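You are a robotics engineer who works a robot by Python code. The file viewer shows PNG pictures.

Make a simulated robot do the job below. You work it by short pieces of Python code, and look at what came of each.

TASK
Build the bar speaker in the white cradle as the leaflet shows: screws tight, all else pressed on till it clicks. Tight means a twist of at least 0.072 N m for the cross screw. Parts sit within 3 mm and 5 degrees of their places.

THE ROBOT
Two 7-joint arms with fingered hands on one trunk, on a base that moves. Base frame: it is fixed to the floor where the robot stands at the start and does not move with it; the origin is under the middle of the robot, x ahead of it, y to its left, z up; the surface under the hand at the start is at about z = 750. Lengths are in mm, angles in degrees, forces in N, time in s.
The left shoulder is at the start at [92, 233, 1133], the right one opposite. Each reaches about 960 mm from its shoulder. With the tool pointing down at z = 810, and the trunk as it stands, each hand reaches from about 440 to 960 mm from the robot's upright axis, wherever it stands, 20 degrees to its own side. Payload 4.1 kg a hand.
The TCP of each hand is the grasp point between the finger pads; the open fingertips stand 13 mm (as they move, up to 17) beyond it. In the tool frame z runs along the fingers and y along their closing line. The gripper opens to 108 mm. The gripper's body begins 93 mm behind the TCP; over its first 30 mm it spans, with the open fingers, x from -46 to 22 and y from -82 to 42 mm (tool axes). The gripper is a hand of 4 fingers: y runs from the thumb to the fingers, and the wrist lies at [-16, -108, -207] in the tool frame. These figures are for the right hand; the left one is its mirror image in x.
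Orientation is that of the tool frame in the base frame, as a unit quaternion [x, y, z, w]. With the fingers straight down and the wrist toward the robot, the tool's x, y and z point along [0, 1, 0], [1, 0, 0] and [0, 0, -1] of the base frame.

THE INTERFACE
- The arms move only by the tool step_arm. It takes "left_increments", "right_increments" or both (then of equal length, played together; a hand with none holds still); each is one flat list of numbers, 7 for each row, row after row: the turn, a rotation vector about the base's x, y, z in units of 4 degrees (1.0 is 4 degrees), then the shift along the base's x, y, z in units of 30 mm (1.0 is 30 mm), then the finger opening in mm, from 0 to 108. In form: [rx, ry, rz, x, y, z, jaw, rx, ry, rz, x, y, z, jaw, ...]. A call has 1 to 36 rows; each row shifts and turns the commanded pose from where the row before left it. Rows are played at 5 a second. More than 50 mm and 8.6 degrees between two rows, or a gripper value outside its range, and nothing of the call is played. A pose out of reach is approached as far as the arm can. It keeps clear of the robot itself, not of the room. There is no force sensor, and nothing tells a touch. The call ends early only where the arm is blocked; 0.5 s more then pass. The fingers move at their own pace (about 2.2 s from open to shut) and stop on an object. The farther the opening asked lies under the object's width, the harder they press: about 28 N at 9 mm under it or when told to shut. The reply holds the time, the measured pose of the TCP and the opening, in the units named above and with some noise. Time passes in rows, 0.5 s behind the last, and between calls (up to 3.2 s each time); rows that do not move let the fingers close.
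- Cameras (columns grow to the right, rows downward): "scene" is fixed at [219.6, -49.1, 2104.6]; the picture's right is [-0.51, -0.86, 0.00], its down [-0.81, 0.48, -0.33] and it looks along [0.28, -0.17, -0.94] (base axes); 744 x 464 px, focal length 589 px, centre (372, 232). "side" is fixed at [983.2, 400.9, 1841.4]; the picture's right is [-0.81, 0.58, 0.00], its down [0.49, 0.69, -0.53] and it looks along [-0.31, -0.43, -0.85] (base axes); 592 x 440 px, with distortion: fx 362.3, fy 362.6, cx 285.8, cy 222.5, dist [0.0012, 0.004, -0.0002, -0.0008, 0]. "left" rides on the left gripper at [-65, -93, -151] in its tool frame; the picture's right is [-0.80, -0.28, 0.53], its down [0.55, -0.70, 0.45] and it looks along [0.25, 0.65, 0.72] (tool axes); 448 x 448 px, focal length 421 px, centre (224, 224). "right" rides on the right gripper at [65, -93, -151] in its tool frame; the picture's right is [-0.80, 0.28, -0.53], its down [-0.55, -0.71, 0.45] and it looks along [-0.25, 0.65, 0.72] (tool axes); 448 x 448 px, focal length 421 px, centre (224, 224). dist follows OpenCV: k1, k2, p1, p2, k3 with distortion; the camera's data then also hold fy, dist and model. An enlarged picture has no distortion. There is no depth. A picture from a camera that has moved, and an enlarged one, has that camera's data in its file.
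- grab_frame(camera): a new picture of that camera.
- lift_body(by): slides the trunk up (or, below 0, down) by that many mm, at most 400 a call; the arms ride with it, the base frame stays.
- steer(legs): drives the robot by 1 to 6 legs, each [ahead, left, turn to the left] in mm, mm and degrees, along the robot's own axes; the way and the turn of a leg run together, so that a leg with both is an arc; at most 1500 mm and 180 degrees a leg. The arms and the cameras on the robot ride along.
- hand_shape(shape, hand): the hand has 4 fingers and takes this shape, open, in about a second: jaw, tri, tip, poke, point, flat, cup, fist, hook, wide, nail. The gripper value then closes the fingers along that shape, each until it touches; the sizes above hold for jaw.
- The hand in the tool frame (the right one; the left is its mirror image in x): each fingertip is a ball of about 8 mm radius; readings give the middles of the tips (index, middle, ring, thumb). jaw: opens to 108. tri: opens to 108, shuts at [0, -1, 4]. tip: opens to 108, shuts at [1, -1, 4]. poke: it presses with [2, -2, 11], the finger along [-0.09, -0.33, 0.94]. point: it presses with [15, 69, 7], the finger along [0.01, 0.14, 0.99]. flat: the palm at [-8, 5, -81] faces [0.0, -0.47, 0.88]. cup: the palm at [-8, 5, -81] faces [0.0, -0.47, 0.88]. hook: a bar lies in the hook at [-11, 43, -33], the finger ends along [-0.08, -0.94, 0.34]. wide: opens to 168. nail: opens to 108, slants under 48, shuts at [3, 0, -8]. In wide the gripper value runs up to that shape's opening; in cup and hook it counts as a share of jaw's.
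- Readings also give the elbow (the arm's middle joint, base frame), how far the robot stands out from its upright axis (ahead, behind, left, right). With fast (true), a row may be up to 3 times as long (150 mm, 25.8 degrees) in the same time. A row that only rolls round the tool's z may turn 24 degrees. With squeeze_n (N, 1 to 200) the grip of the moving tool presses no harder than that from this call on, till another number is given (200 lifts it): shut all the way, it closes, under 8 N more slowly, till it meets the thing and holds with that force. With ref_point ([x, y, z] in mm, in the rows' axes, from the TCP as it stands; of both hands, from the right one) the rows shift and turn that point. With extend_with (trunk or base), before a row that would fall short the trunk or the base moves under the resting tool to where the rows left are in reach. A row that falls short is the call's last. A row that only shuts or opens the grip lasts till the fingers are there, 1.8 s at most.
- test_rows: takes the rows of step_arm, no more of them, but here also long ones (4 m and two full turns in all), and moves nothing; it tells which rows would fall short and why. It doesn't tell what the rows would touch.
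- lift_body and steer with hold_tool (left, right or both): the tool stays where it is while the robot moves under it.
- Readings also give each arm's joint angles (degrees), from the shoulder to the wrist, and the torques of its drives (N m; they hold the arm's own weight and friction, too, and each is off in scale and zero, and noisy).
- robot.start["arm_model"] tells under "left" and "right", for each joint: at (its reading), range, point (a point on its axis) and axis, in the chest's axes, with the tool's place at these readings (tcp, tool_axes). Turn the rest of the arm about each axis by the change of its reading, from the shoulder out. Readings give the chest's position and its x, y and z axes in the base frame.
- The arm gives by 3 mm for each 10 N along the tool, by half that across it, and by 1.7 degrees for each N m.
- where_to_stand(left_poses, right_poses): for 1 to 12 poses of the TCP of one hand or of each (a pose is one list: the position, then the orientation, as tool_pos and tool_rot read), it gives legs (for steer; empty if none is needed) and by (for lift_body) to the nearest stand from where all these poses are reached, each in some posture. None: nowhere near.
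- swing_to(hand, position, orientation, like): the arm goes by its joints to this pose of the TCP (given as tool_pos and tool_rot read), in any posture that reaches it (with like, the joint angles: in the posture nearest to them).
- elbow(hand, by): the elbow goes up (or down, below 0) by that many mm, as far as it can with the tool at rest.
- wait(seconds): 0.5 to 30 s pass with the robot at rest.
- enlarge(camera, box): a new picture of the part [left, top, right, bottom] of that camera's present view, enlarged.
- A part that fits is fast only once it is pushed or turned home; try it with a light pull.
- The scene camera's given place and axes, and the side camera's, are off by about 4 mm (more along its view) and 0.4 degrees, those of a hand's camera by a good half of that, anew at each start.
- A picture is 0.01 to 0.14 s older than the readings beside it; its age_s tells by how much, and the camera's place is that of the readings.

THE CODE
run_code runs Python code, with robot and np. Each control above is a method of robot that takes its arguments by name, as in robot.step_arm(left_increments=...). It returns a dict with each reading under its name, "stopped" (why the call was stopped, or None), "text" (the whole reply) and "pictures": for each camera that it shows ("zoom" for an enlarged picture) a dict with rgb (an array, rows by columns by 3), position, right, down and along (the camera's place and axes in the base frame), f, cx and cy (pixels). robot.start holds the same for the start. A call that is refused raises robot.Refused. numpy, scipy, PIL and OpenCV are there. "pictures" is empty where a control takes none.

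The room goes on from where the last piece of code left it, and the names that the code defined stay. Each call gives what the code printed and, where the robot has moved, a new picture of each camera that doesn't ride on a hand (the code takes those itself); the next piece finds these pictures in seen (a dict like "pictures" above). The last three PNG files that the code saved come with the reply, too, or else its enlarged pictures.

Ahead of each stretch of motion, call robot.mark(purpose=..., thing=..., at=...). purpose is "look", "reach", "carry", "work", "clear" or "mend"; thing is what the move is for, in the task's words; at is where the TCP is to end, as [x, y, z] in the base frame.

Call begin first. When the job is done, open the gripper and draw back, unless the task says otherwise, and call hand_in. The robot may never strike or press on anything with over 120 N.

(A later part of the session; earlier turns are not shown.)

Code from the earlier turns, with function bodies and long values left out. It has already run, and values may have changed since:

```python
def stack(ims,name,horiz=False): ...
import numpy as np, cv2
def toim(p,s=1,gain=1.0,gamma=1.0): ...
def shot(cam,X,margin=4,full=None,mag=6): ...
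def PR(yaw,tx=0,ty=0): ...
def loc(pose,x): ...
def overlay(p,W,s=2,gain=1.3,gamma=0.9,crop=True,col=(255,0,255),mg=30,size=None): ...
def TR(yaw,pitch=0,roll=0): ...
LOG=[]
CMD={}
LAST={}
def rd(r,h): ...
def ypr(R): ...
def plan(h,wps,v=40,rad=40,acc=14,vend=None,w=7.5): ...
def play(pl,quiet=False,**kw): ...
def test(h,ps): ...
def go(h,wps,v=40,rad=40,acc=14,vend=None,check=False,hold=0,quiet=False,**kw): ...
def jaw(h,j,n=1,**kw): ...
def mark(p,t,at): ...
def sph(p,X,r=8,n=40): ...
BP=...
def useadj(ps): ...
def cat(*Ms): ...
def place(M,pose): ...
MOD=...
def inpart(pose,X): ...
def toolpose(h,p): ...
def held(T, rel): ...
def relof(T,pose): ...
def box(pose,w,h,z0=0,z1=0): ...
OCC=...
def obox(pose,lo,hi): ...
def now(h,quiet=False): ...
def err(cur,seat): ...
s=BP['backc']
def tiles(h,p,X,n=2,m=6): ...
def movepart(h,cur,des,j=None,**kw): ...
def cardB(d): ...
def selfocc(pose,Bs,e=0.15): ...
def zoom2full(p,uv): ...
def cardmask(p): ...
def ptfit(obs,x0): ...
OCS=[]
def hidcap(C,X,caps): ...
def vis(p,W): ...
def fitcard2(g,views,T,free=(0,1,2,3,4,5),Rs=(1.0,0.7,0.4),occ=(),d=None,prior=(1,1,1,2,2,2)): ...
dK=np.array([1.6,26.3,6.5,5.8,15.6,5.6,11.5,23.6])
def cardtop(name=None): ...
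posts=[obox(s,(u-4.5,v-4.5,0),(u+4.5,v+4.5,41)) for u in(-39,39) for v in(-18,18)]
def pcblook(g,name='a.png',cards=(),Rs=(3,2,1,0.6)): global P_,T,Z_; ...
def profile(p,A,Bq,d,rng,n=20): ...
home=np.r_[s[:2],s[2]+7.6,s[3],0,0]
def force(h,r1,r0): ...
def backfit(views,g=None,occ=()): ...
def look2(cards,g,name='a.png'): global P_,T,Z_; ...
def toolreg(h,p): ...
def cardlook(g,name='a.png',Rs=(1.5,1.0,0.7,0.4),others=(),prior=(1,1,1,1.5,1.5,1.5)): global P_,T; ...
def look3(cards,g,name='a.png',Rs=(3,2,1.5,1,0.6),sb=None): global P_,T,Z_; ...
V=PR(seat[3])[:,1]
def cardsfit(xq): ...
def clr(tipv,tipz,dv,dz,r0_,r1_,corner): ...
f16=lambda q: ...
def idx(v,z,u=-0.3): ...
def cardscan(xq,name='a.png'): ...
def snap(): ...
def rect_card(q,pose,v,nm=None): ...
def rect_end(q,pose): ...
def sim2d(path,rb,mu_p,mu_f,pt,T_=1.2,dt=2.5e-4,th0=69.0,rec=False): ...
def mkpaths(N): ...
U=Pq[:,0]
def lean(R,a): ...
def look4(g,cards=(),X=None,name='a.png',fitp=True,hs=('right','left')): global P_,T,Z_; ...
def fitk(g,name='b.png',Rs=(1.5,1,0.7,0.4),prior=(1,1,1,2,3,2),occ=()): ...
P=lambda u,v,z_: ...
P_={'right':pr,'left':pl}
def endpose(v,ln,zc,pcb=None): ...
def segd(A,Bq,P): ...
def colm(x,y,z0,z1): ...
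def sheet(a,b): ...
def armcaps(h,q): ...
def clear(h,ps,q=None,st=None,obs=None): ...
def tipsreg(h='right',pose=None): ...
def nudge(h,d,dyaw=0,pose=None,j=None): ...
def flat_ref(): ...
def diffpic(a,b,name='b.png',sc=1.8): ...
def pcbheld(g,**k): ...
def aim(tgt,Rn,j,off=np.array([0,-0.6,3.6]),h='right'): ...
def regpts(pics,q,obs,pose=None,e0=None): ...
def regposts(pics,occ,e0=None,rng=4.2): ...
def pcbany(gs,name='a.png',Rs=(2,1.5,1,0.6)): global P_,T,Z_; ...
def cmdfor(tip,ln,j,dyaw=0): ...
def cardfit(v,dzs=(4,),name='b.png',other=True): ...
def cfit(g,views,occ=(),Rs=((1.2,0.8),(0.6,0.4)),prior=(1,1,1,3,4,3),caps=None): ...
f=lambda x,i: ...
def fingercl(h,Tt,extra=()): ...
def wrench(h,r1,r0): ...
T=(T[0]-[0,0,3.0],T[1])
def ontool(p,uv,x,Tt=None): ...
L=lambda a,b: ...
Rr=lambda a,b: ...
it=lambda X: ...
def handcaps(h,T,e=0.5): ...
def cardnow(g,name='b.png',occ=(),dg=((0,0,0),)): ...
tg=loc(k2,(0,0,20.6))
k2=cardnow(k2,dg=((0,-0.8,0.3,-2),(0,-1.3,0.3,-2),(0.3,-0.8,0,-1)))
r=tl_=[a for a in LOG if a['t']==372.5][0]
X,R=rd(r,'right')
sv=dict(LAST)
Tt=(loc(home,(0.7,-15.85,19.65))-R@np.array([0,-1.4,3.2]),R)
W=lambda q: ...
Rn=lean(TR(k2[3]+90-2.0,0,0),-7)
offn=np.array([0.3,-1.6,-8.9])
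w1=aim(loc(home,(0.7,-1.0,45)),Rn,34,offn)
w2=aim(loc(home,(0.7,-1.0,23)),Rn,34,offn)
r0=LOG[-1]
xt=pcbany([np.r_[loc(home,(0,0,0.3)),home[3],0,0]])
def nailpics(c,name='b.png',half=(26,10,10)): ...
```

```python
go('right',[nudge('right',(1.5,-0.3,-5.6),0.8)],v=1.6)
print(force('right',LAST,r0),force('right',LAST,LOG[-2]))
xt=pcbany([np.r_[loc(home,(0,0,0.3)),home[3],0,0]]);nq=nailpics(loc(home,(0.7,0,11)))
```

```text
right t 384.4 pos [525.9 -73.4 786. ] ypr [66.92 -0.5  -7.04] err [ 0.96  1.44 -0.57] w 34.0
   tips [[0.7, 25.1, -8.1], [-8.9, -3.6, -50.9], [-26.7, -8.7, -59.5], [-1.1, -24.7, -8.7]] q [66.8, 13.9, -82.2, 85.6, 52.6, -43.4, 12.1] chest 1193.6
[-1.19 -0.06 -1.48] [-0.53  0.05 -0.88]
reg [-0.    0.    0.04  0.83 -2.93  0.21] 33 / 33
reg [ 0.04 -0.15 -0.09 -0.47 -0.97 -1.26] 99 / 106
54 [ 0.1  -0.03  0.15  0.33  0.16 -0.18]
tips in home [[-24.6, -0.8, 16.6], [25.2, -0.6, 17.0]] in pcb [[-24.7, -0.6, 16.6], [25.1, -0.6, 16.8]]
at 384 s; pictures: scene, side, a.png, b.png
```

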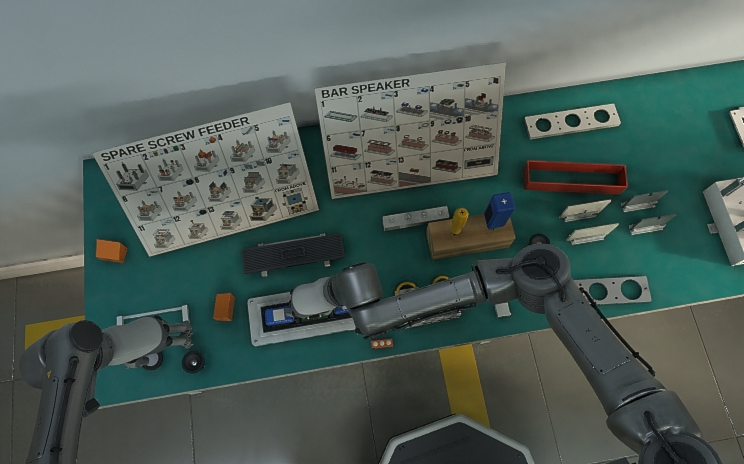

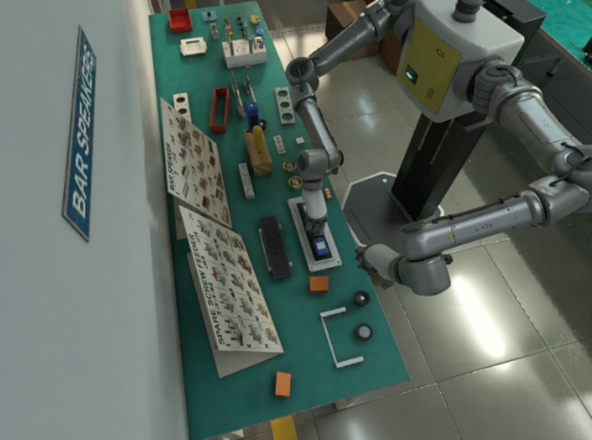

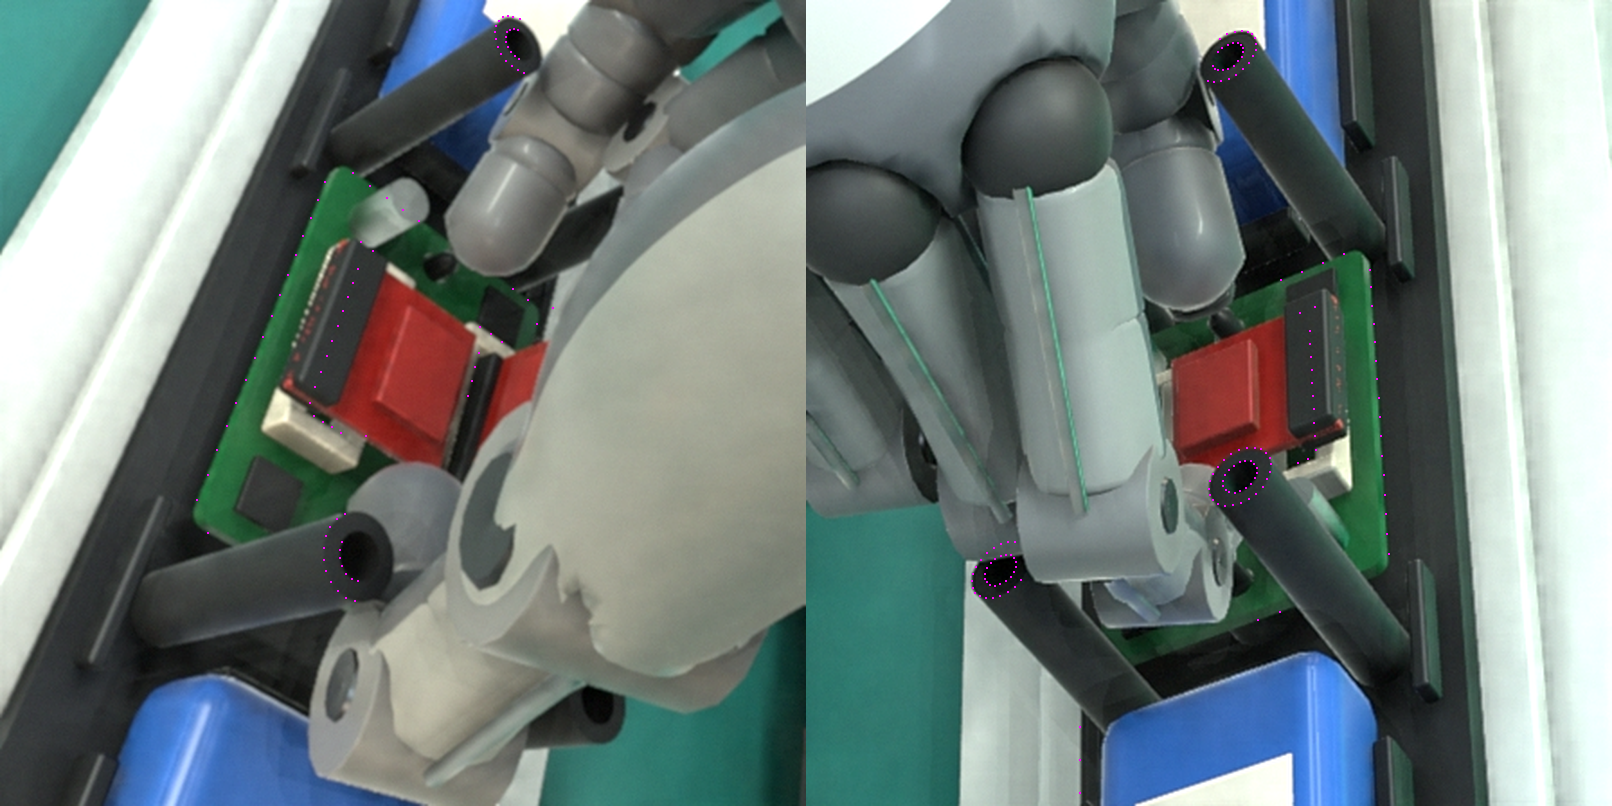

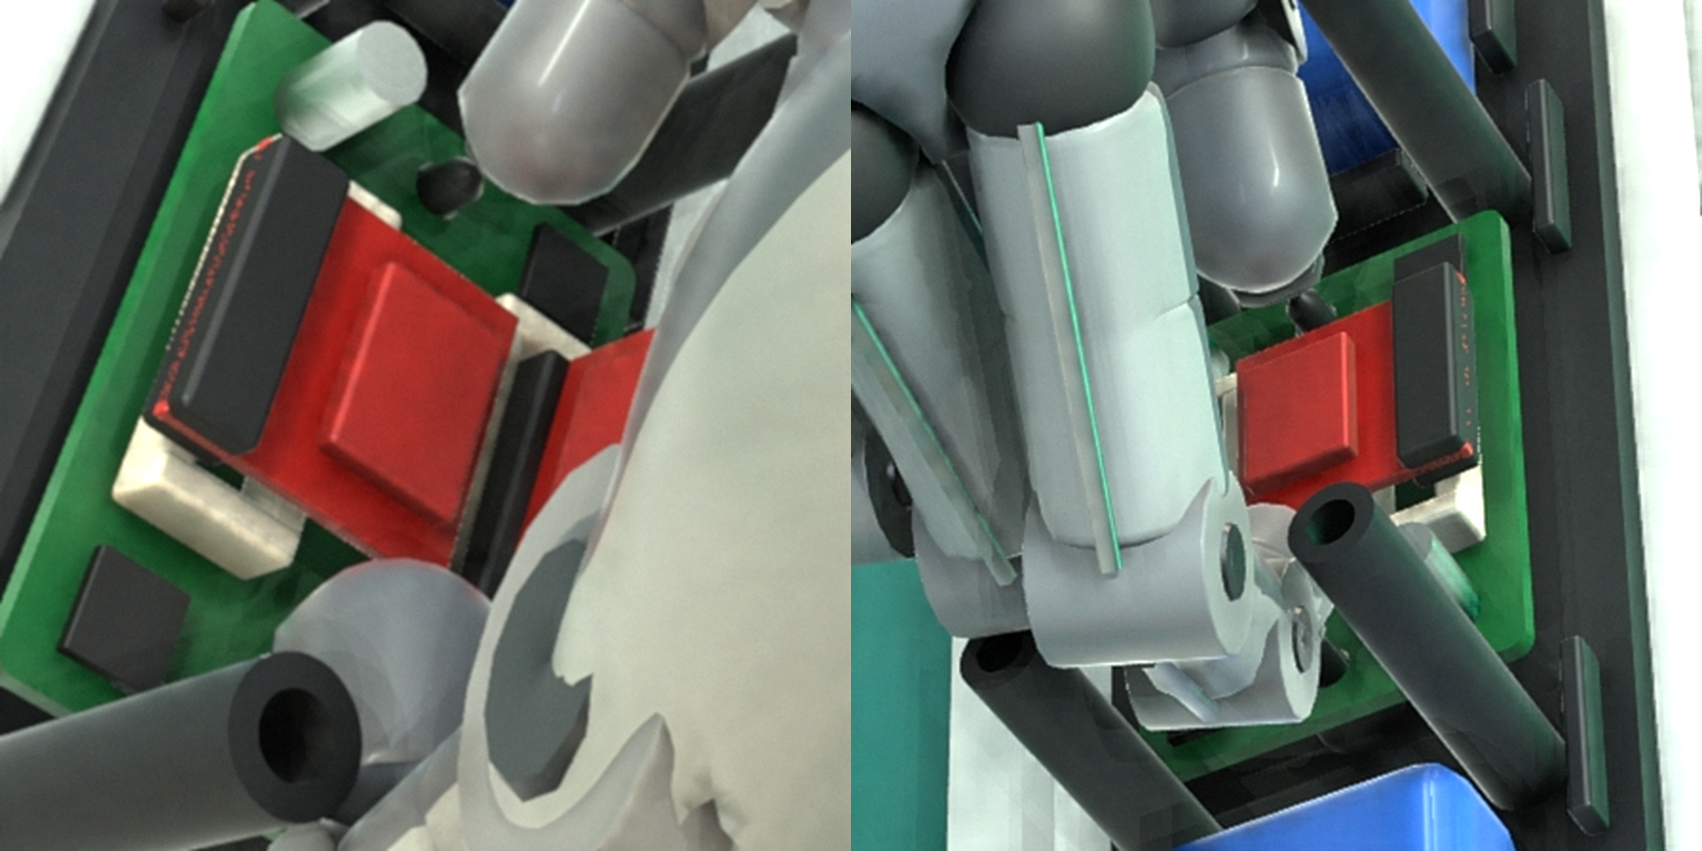

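```python
jaw('right',0,2,squeeze_n=3)
xt=pcbany([np.r_[loc(home,(0,0,0.3)),home[3],0,0]]);nq=nailpics(loc(home,(0.7,-4,11)))
```

```text
right t 385.9 pos [526.  -73.2 786.2] ypr [66.91 -0.48 -6.92] err [ 1.06  1.64 -0.37] w 15.0
   tips [[1.8, 16.3, -6.8], [-9.1, -4.5, -55.9], [-25.9, -7.0, -64.8], [1.3, -17.5, -8.0]] q [66.8, 13.9, -82.2, 85.6, 52.6, -43.3, 12.1] chest 1193.6
reg [-0.01  0.    0.05  0.77 -2.96  0.24] 27 / 27
reg [ 0.04 -0.06 -0.06 -0.29 -1.01 -1.28] 82 / 87
61 [ 0.16  0.04  0.14  0.16  0.76 -0.53]
tips in home [[-16.0, -2.0, 15.4], [17.8, -2.7, 16.4]] in pcb [[-16.0, -1.8, 15.4], [17.8, -2.5, 16.1]]
at 386 s; pictures: scene, side, a.png, b.png
```

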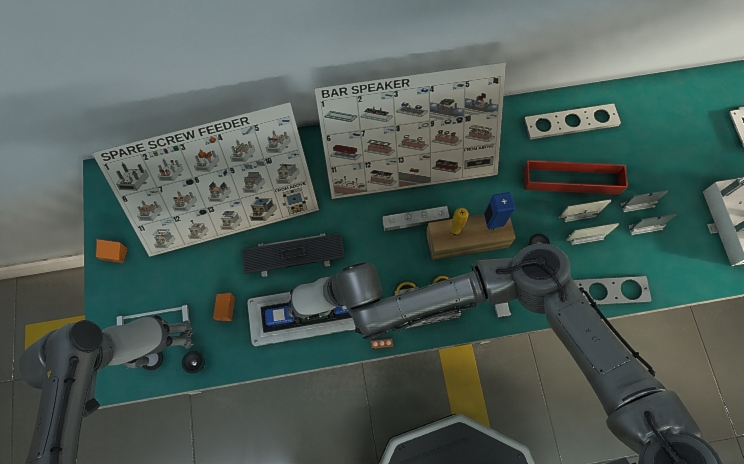

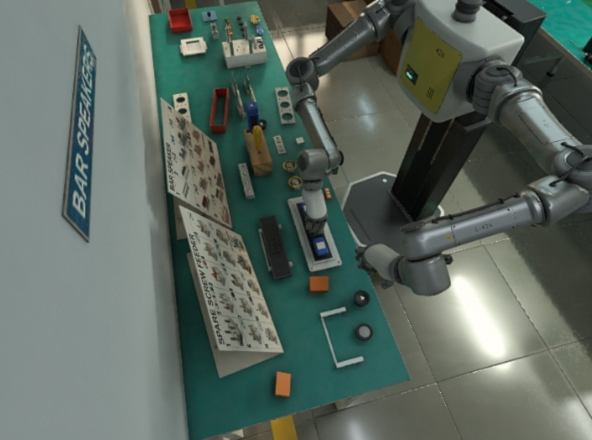

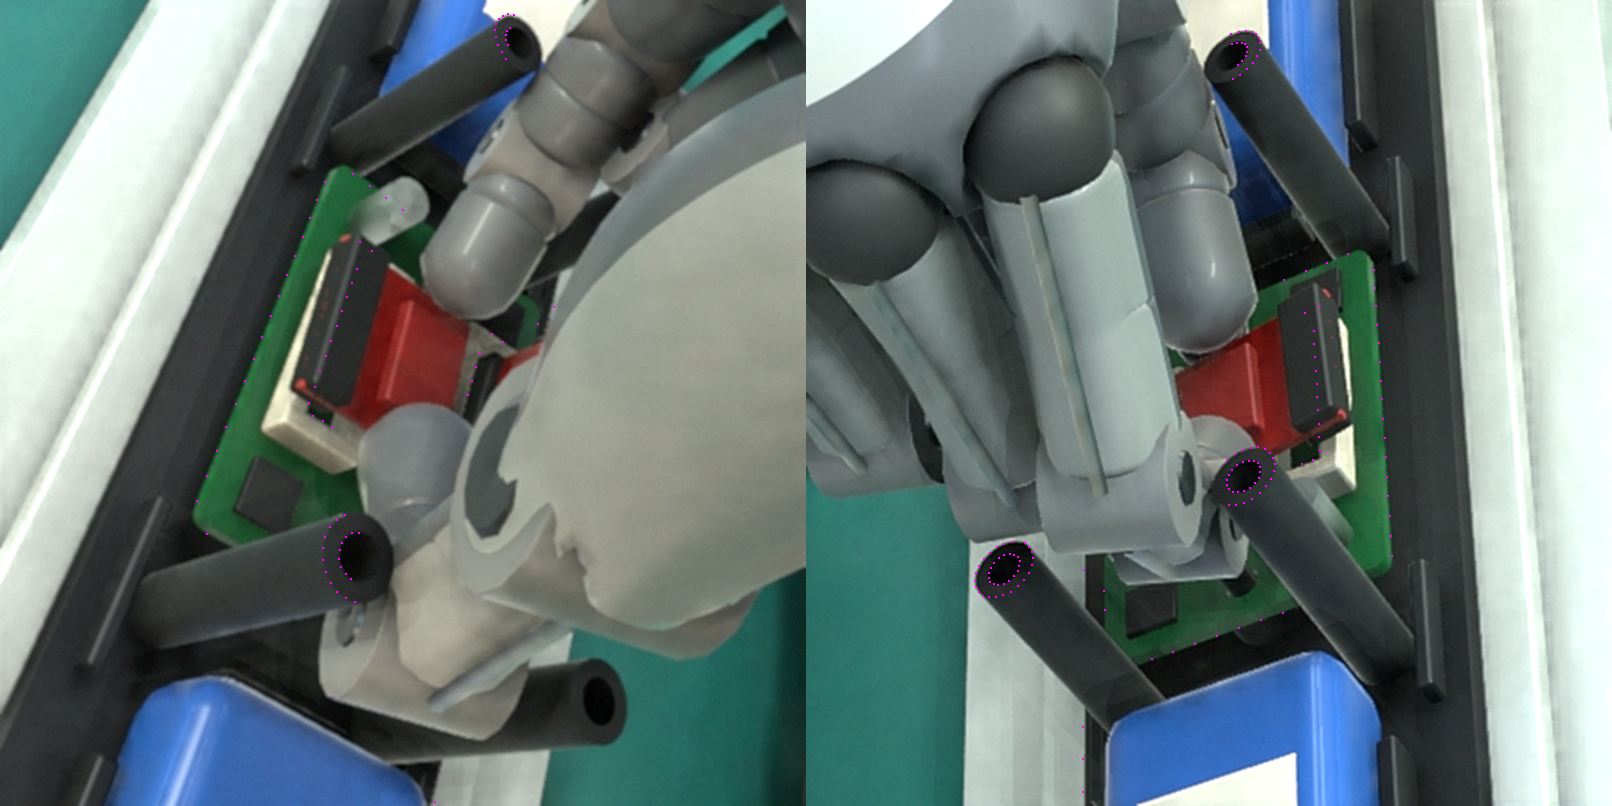

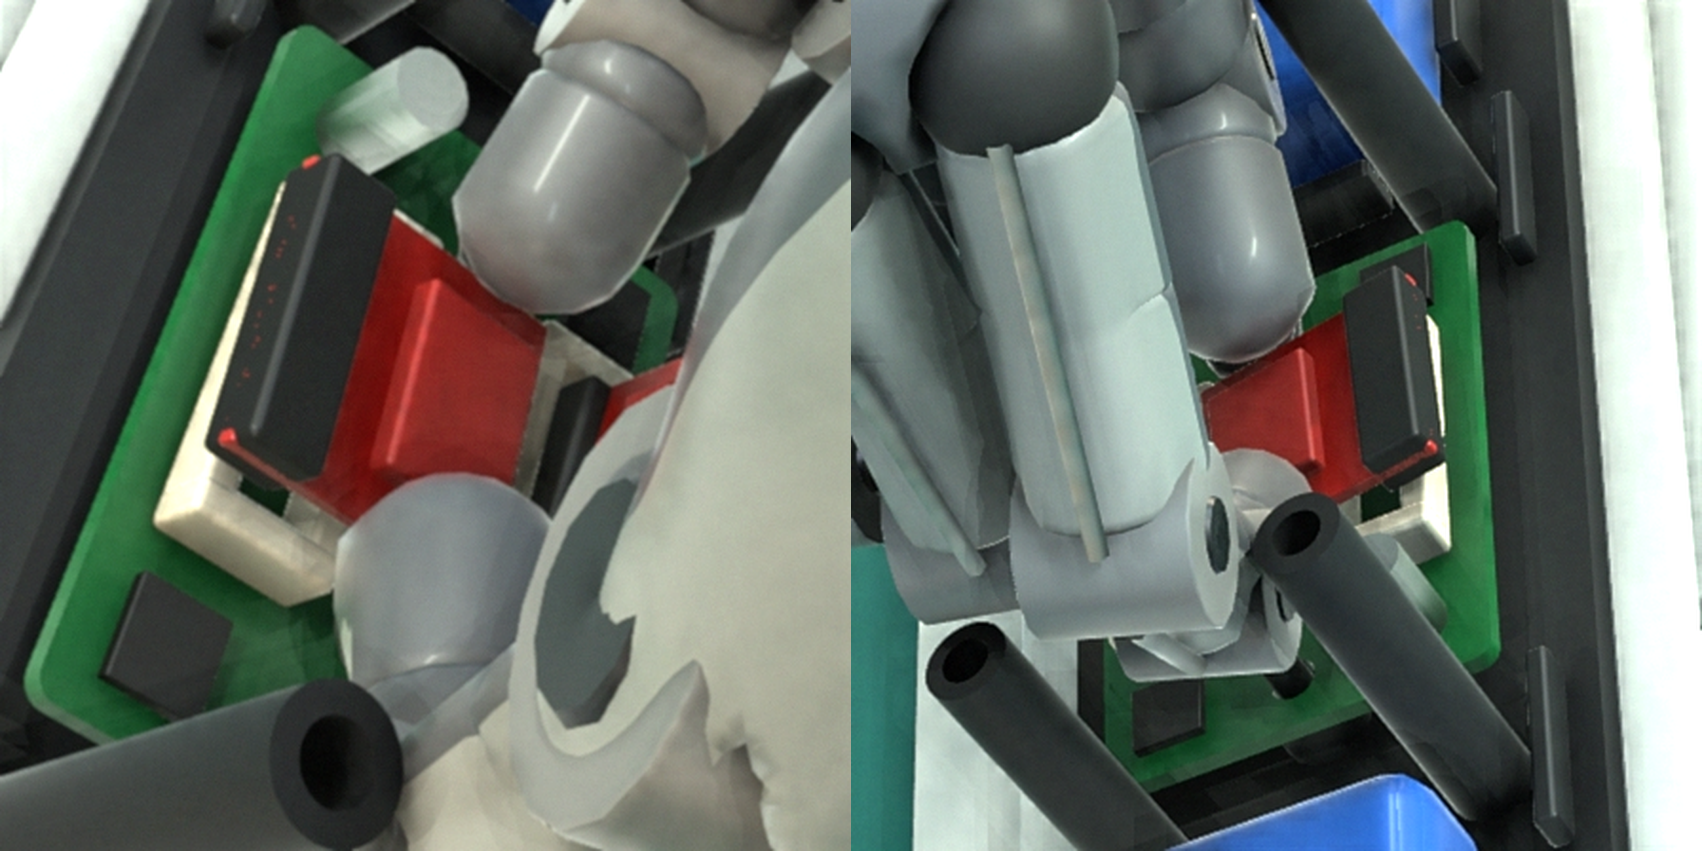

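```python
g=np.r_[loc(home,(0.7,-20,12)),home[3],-103,0]
k2=cardnow(g,'c.png',dg=((0,0,0,0),(0,0,1,-4),(0,0.5,-0.7,3)))
r0=LOG[-1]
go('right',[nudge('right',(0,0,5))],v=2,squeeze_n=3)
xt=pcbany([np.r_[loc(home,(0,0,0.3)),home[3],0,0]]);nq=nailpics(loc(home,(0.7,-4,14)))
```

```text
[80, 72] [  0.78 -20.67  11.33   3.21 -97.99  -0.36]
[79, 73] [  0.77 -20.67  11.33   3.2  -98.    -0.35]
[74, 72] [  1.12 -20.41  10.15   6.5  -92.29   3.82]
tips in card [[-15.6, -6.8, 18.9], [18.1, -7.3, 16.1]]
right t 386.8 pos [526.2 -74.  792. ] ypr [66.69 -0.47 -6.81] err [1.26 0.84 0.43] w 14.7
   tips [[1.8, 16.3, -6.8], [-9.2, -4.4, -56.8], [-27.6, -6.7, -65.4], [1.3, -17.5, -8.0]] q [67.1, 14.2, -81.9, 86.3, 52.7, -43.8, 12.4] chest 1193.6
reg [ 0.16 -0.06  0.07  0.29 -3.12 -0.62] 33 / 33
reg [-0.01 -0.02 -0.03 -0.31 -0.73 -1.27] 66 / 72
70 [ 0.42  0.1   0.05 -0.09  0.6  -0.71]
tips in home [[-15.4, -2.7, 20.7], [18.4, -3.4, 21.6]] in pcb [[-15.6, -2.6, 20.9], [18.2, -3.3, 21.3]]
at 387 s; pictures: scene, side, c.png, a.png, b.png
```

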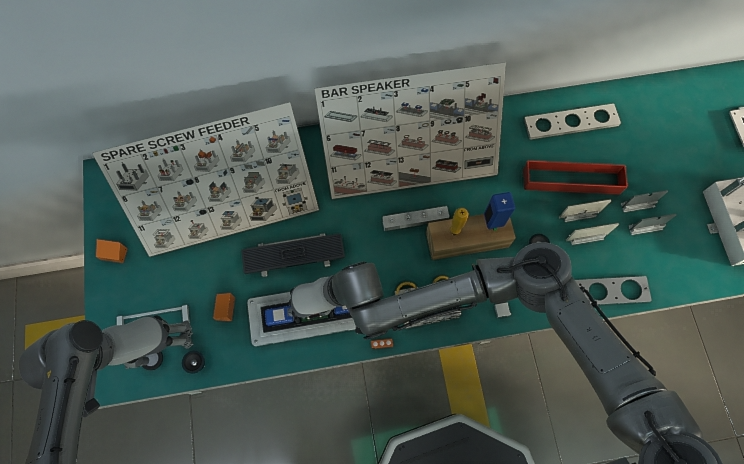

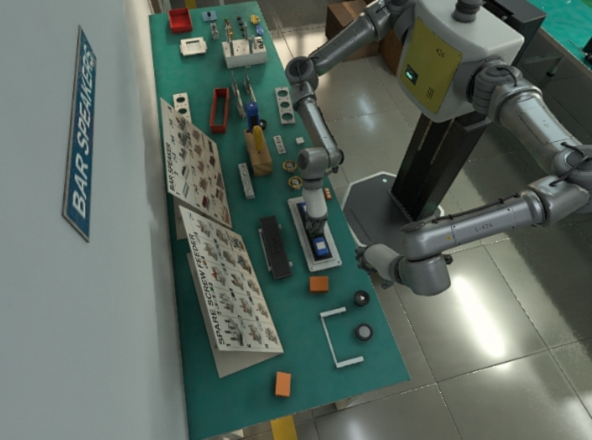

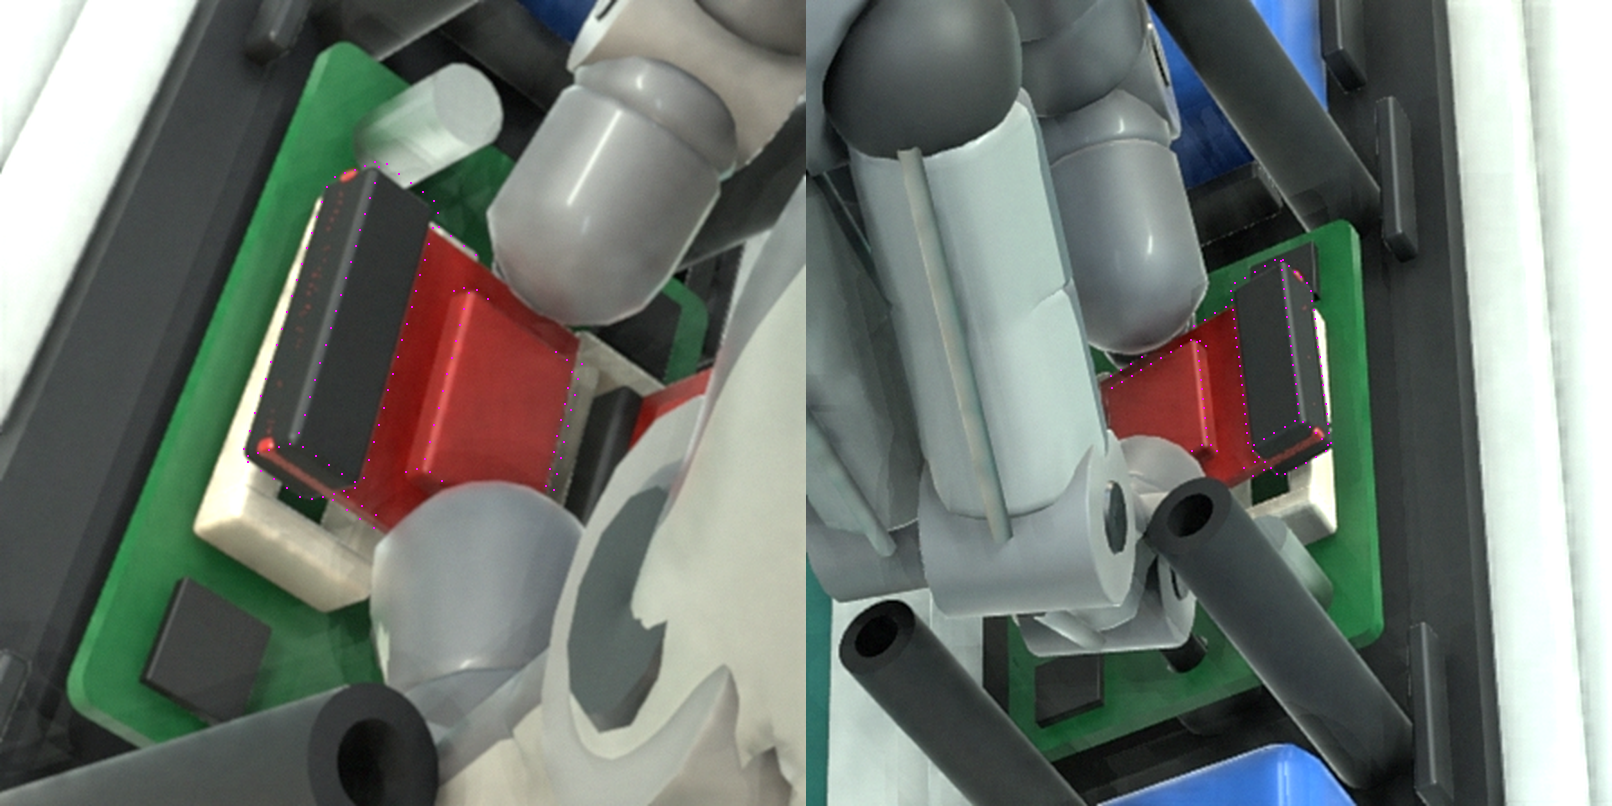

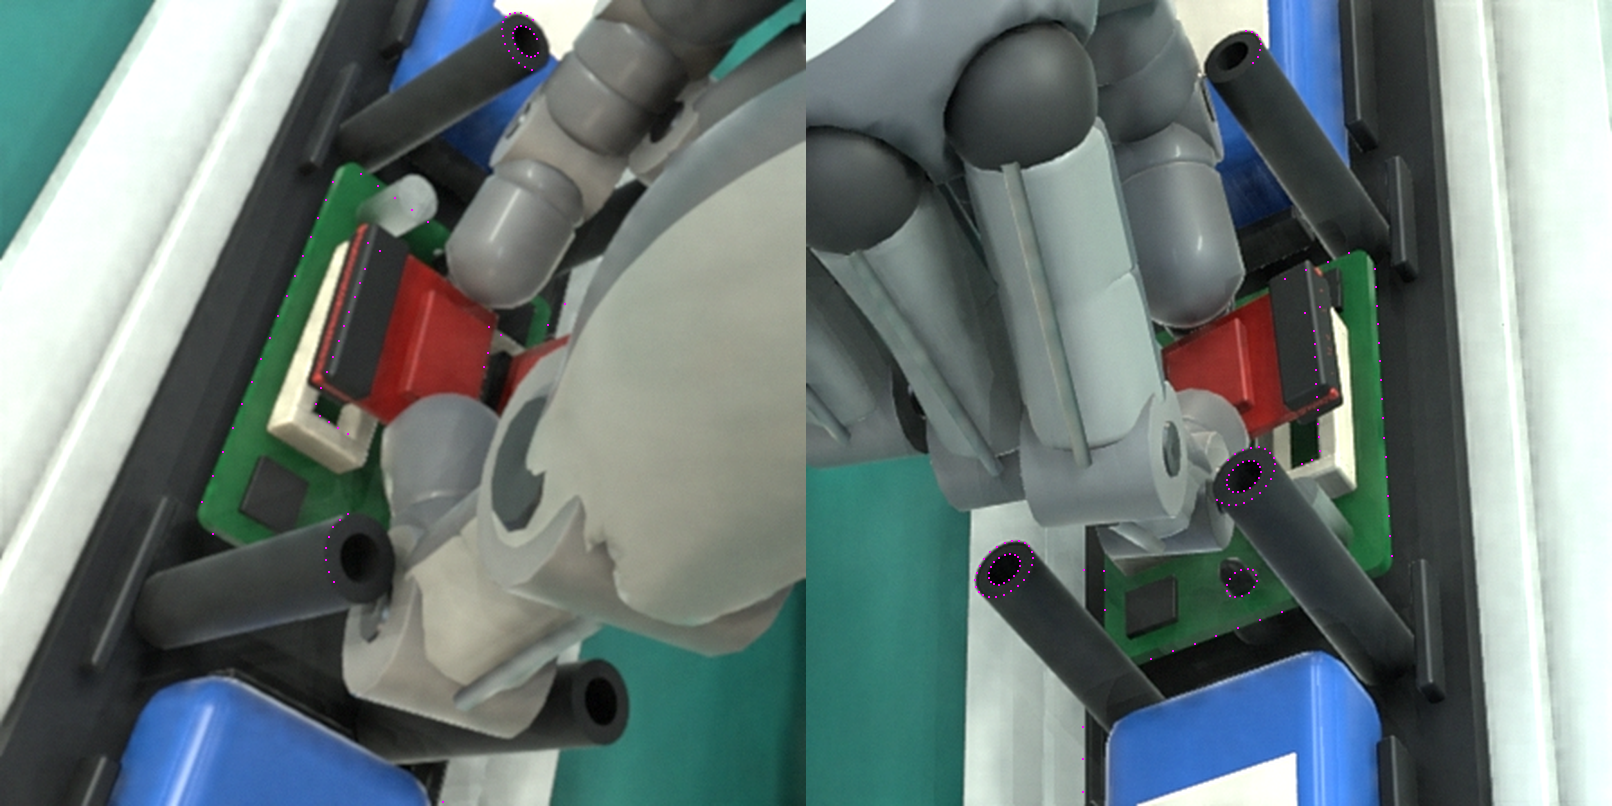

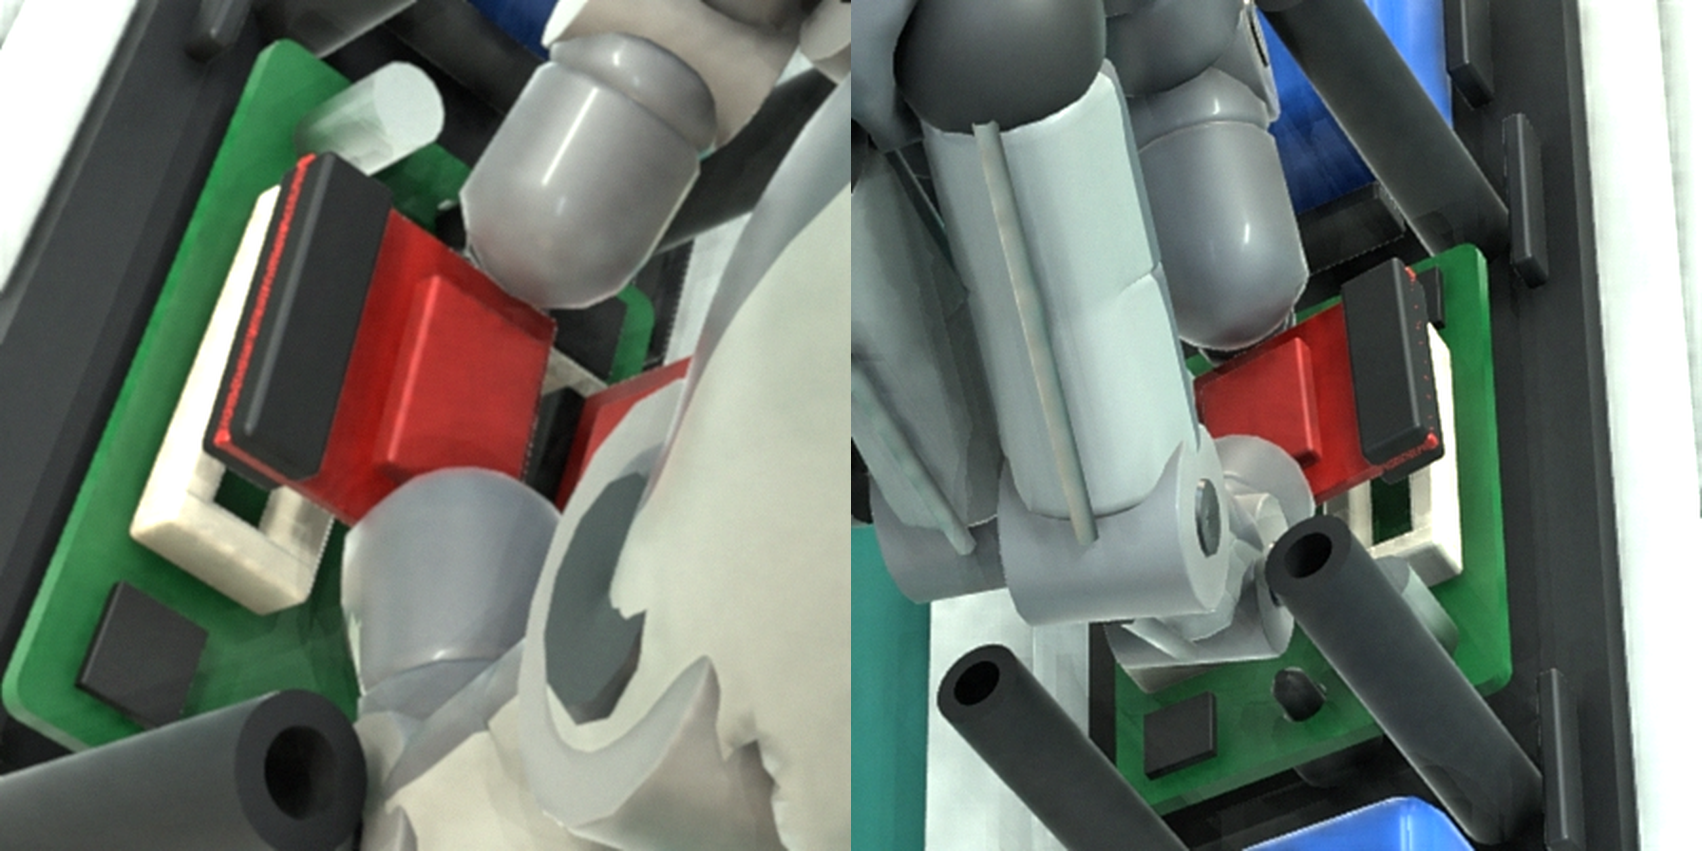

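```python
k2=cardnow(k2+[0,0,5.3,0,0,0],'c.png',dg=((0,0,0,0),(0.5,-0.8,0,0)))
relc=relof(T,k2);cr=np.array(BP['cradle']);print(cr,inpart(cr,s[:3]))
ledge=np.r_[loc(cr,(0,39.7,-4.1+2.9)),cr[3],-90,0]
hov=ledge+np.r_[3*V[:2],9,0,0,0]
X,R,J=CMD['right'];w3=movepart('right',k2,hov)
wps=[(X+[0,0,32],R,J),(np.r_[w3[0][:2]+2*V[:2],X[2]+32],w3[1],J),w3]
ps=plan('right',wps,v=14,rad=9,acc=4);print(len(ps),test('right',ps),ypr(w3[1]))
mark('mend','red card',w3[0]-[0,0,9])
play({'right':ps},squeeze_n=3)
def regnow(X=None,occ=()):
    global P_,T,Z_
    pr=now('right',True);pl=now('left',True);P_={'right':pr,'left':pl};T=toolpose('right',pr)
    zr=tiles('right',pr,box(s,260,110,-10,42),3);zl=tiles('left',pl,box(s,260,110,-10,60),2);Z_={'right':zr,'left':zl}
    OCS[:]=handcaps('right',T,1)
    for pics in(zr+[pr],zl+[pl]):regposts(pics,[obox(home,(-31,-25,-3),(31,25,10)),obox(home,(-12,9,0),(12,15,28))]+list(occ))
    T=toolreg('right',pr);OCC[:]=[];OCS[:]=[]
regnow();k2=cardnow(held(T,relc),dg=((0,0,0,0),(0,0,1,0),(0,1,0,0)));print(inpart(cr,k2[:3]),k2[3:])
stack([overlay(q,place(MOD['cradle'],cr),s=1.8,crop=False,gain=1.2) for q in Z_['c']],'a.png',True)
```

```text
[72, 75] [  1.32 -21.3   14.82   2.49 -93.9   -1.17]
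[80, 85] [  1.34 -21.36  14.94   2.68 -94.8   -0.94]
tips in card [[-15.6, -7.6, 19.0], [18.1, -7.8, 16.3]]
[526.82 -75.6  766.38 -21.38   0.     0.  ] [ 0.45 -0.58  4.09]
13 every row is in reach
right fingertips at the last pose, as now bent (base frame): [[591.0, -81.0, 781.0], [582.0, -100.0, 832.0], [595.0, -110.0, 844.0], [577.0, -111.0, 782.0]] [ 63.    -1.05 -12.54]
right t 389.7 pos [586.  -96.7 773.9] ypr [ 63.14  -1.24 -11.63] err [ 0.52  1.14 -0.53] w 0.0
   tips [[2.9, 5.9, -7.2], [-9.2, -4.4, -56.8], [-27.2, -6.5, -66.3], [1.8, -8.0, -8.9]] q [67.4, 11.8, -82.4, 75.2, 51.2, -39.2, 9.2] chest 1193.4
reg [ 0.03 -0.05  0.04  0.49 -2.63 -0.28] 154 / 159
reg [ 0.04 -0.1  -0.02 -0.57 -0.86 -1.23] 163 / 172
[3, 3] [ -0.73  44.25  -3.53 -17.29 -73.9  -65.77]
[8, 5] [ -1.07  43.62  -2.87 -13.39 -76.39 -62.75]
[5, 6] [ -0.46  44.95  -4.88 -17.09 -78.43 -66.38]
tips in card [[7.7, -5.2, 16.1], [17.6, 2.2, 9.4]]
[-0.62 43.04  8.82] [-34.78 -76.39 -62.75]
at 390 s; pictures: scene, side, c.png, b.png, a.png
```

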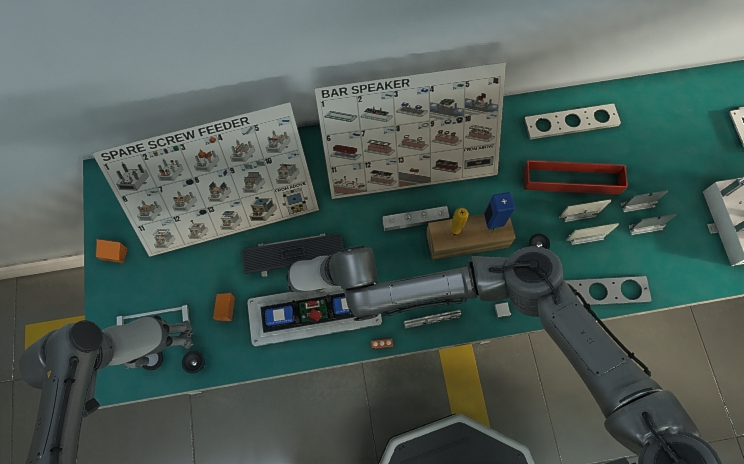

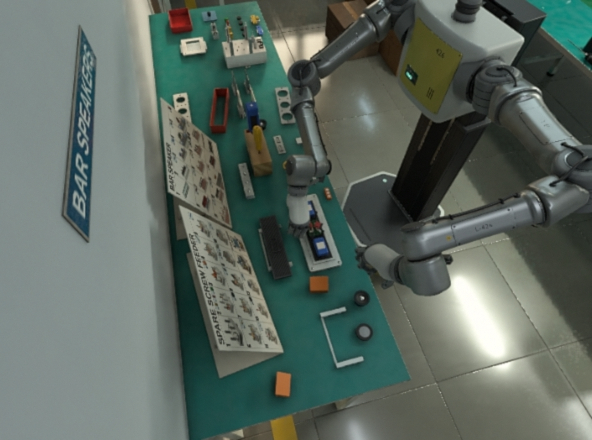

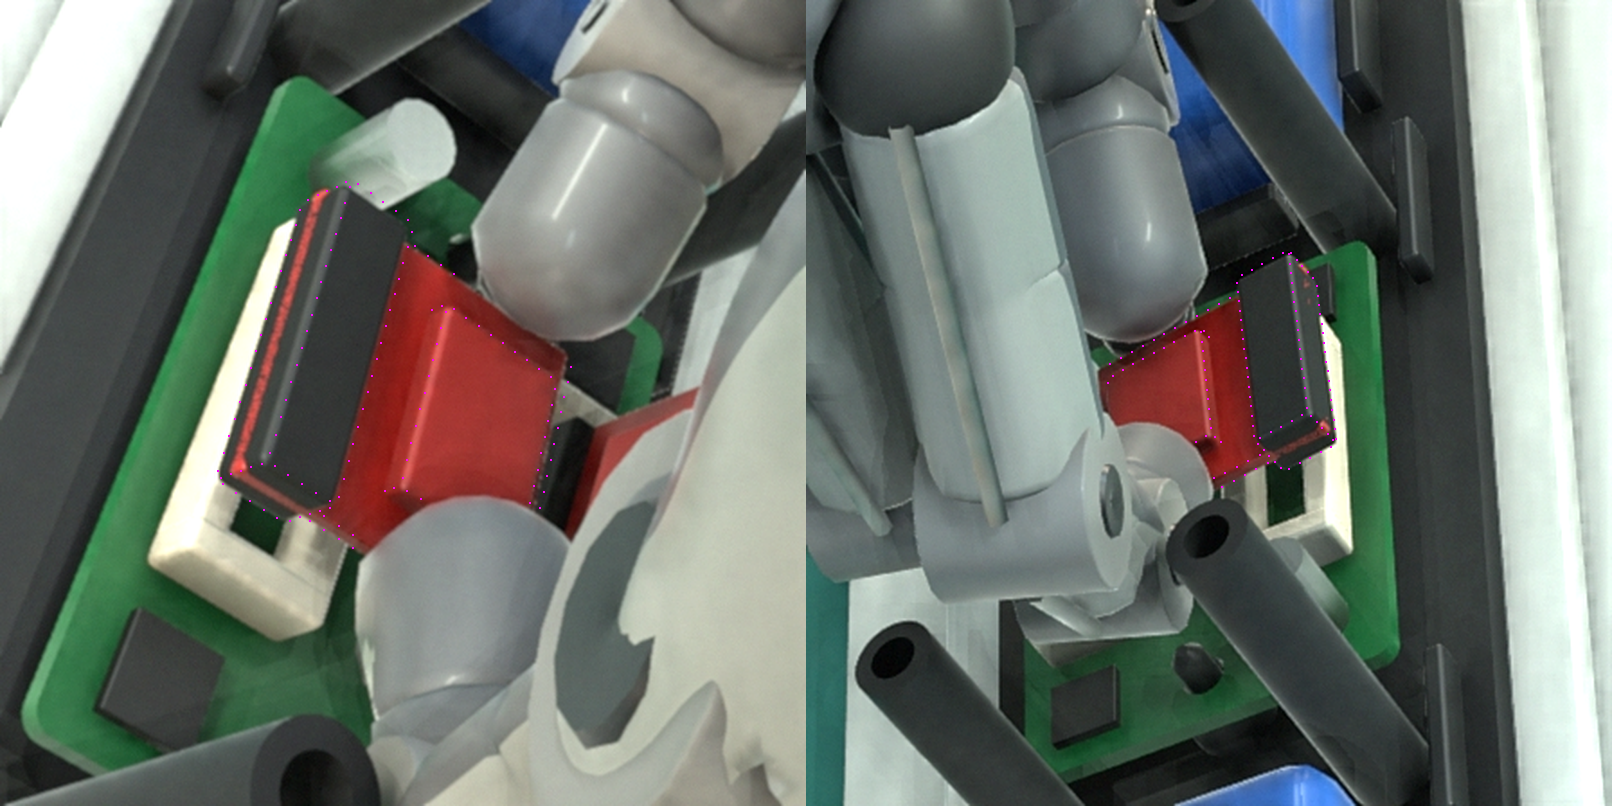

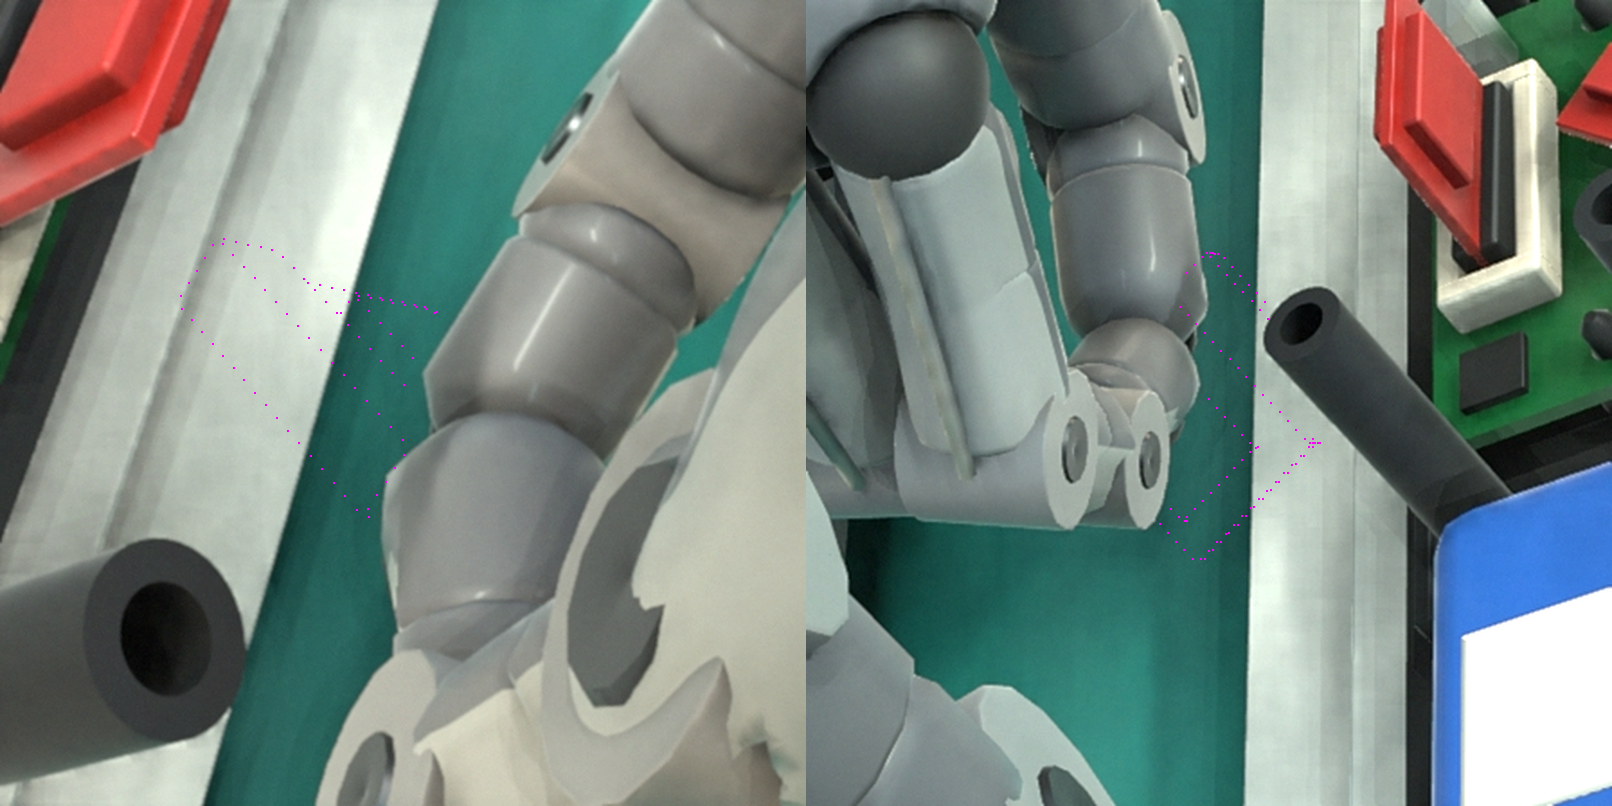

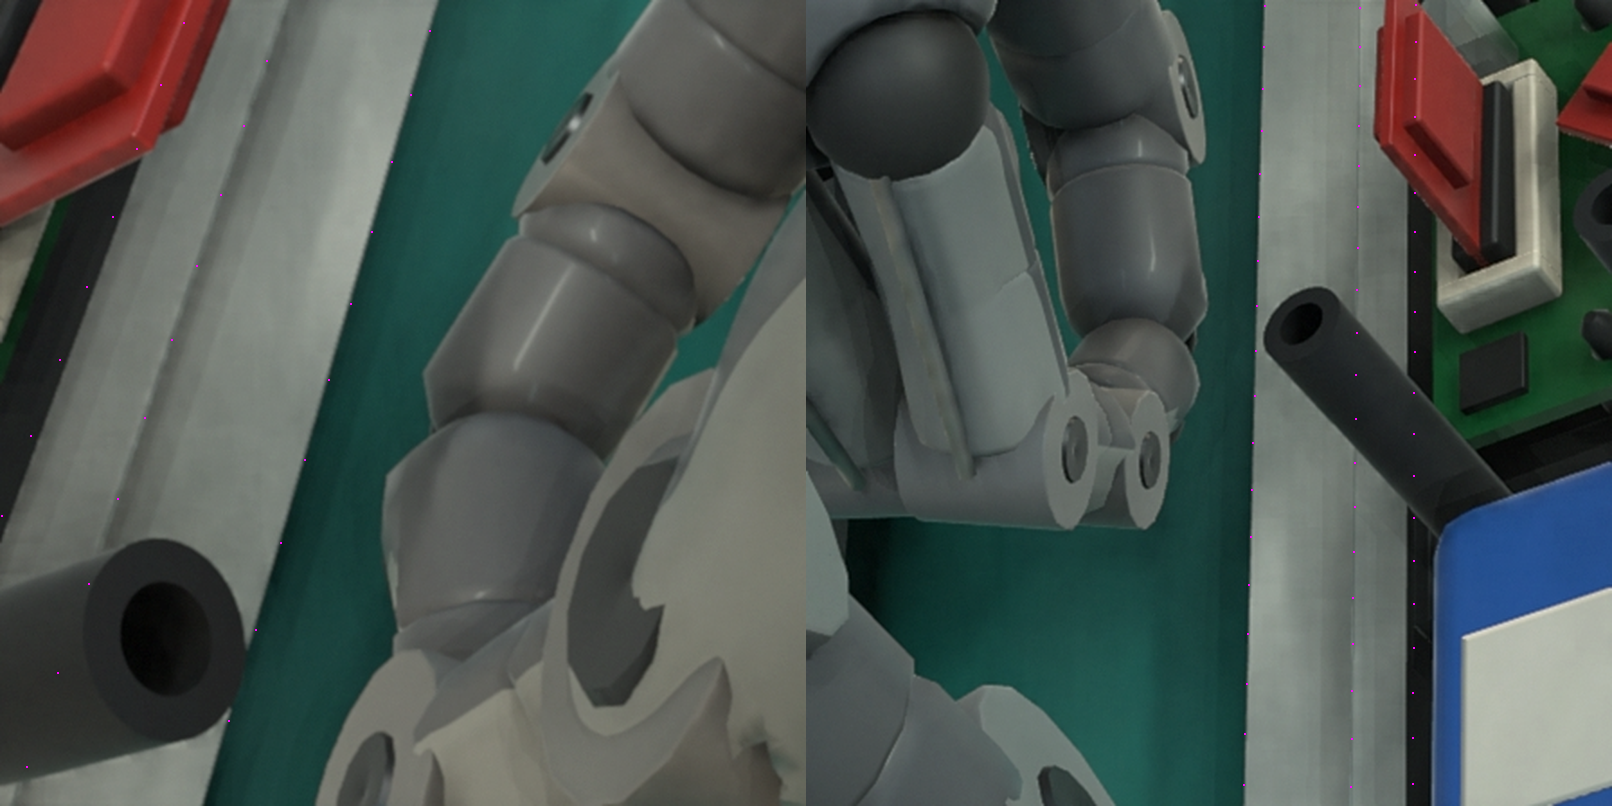

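```python
X_=box(np.r_[loc(home,(0,-12,0)),home[3:]],60,56,-8,20);qr=shot('right',X_,full=P_['right']);ql=shot('left',X_,full=P_['left']);useadj([qr,ql])
stack([toim(qr,1.9,2.0),toim(ql,1.9,2.0)],'a.png',True)
```

```text
at 390 s; pictures: a.png
```

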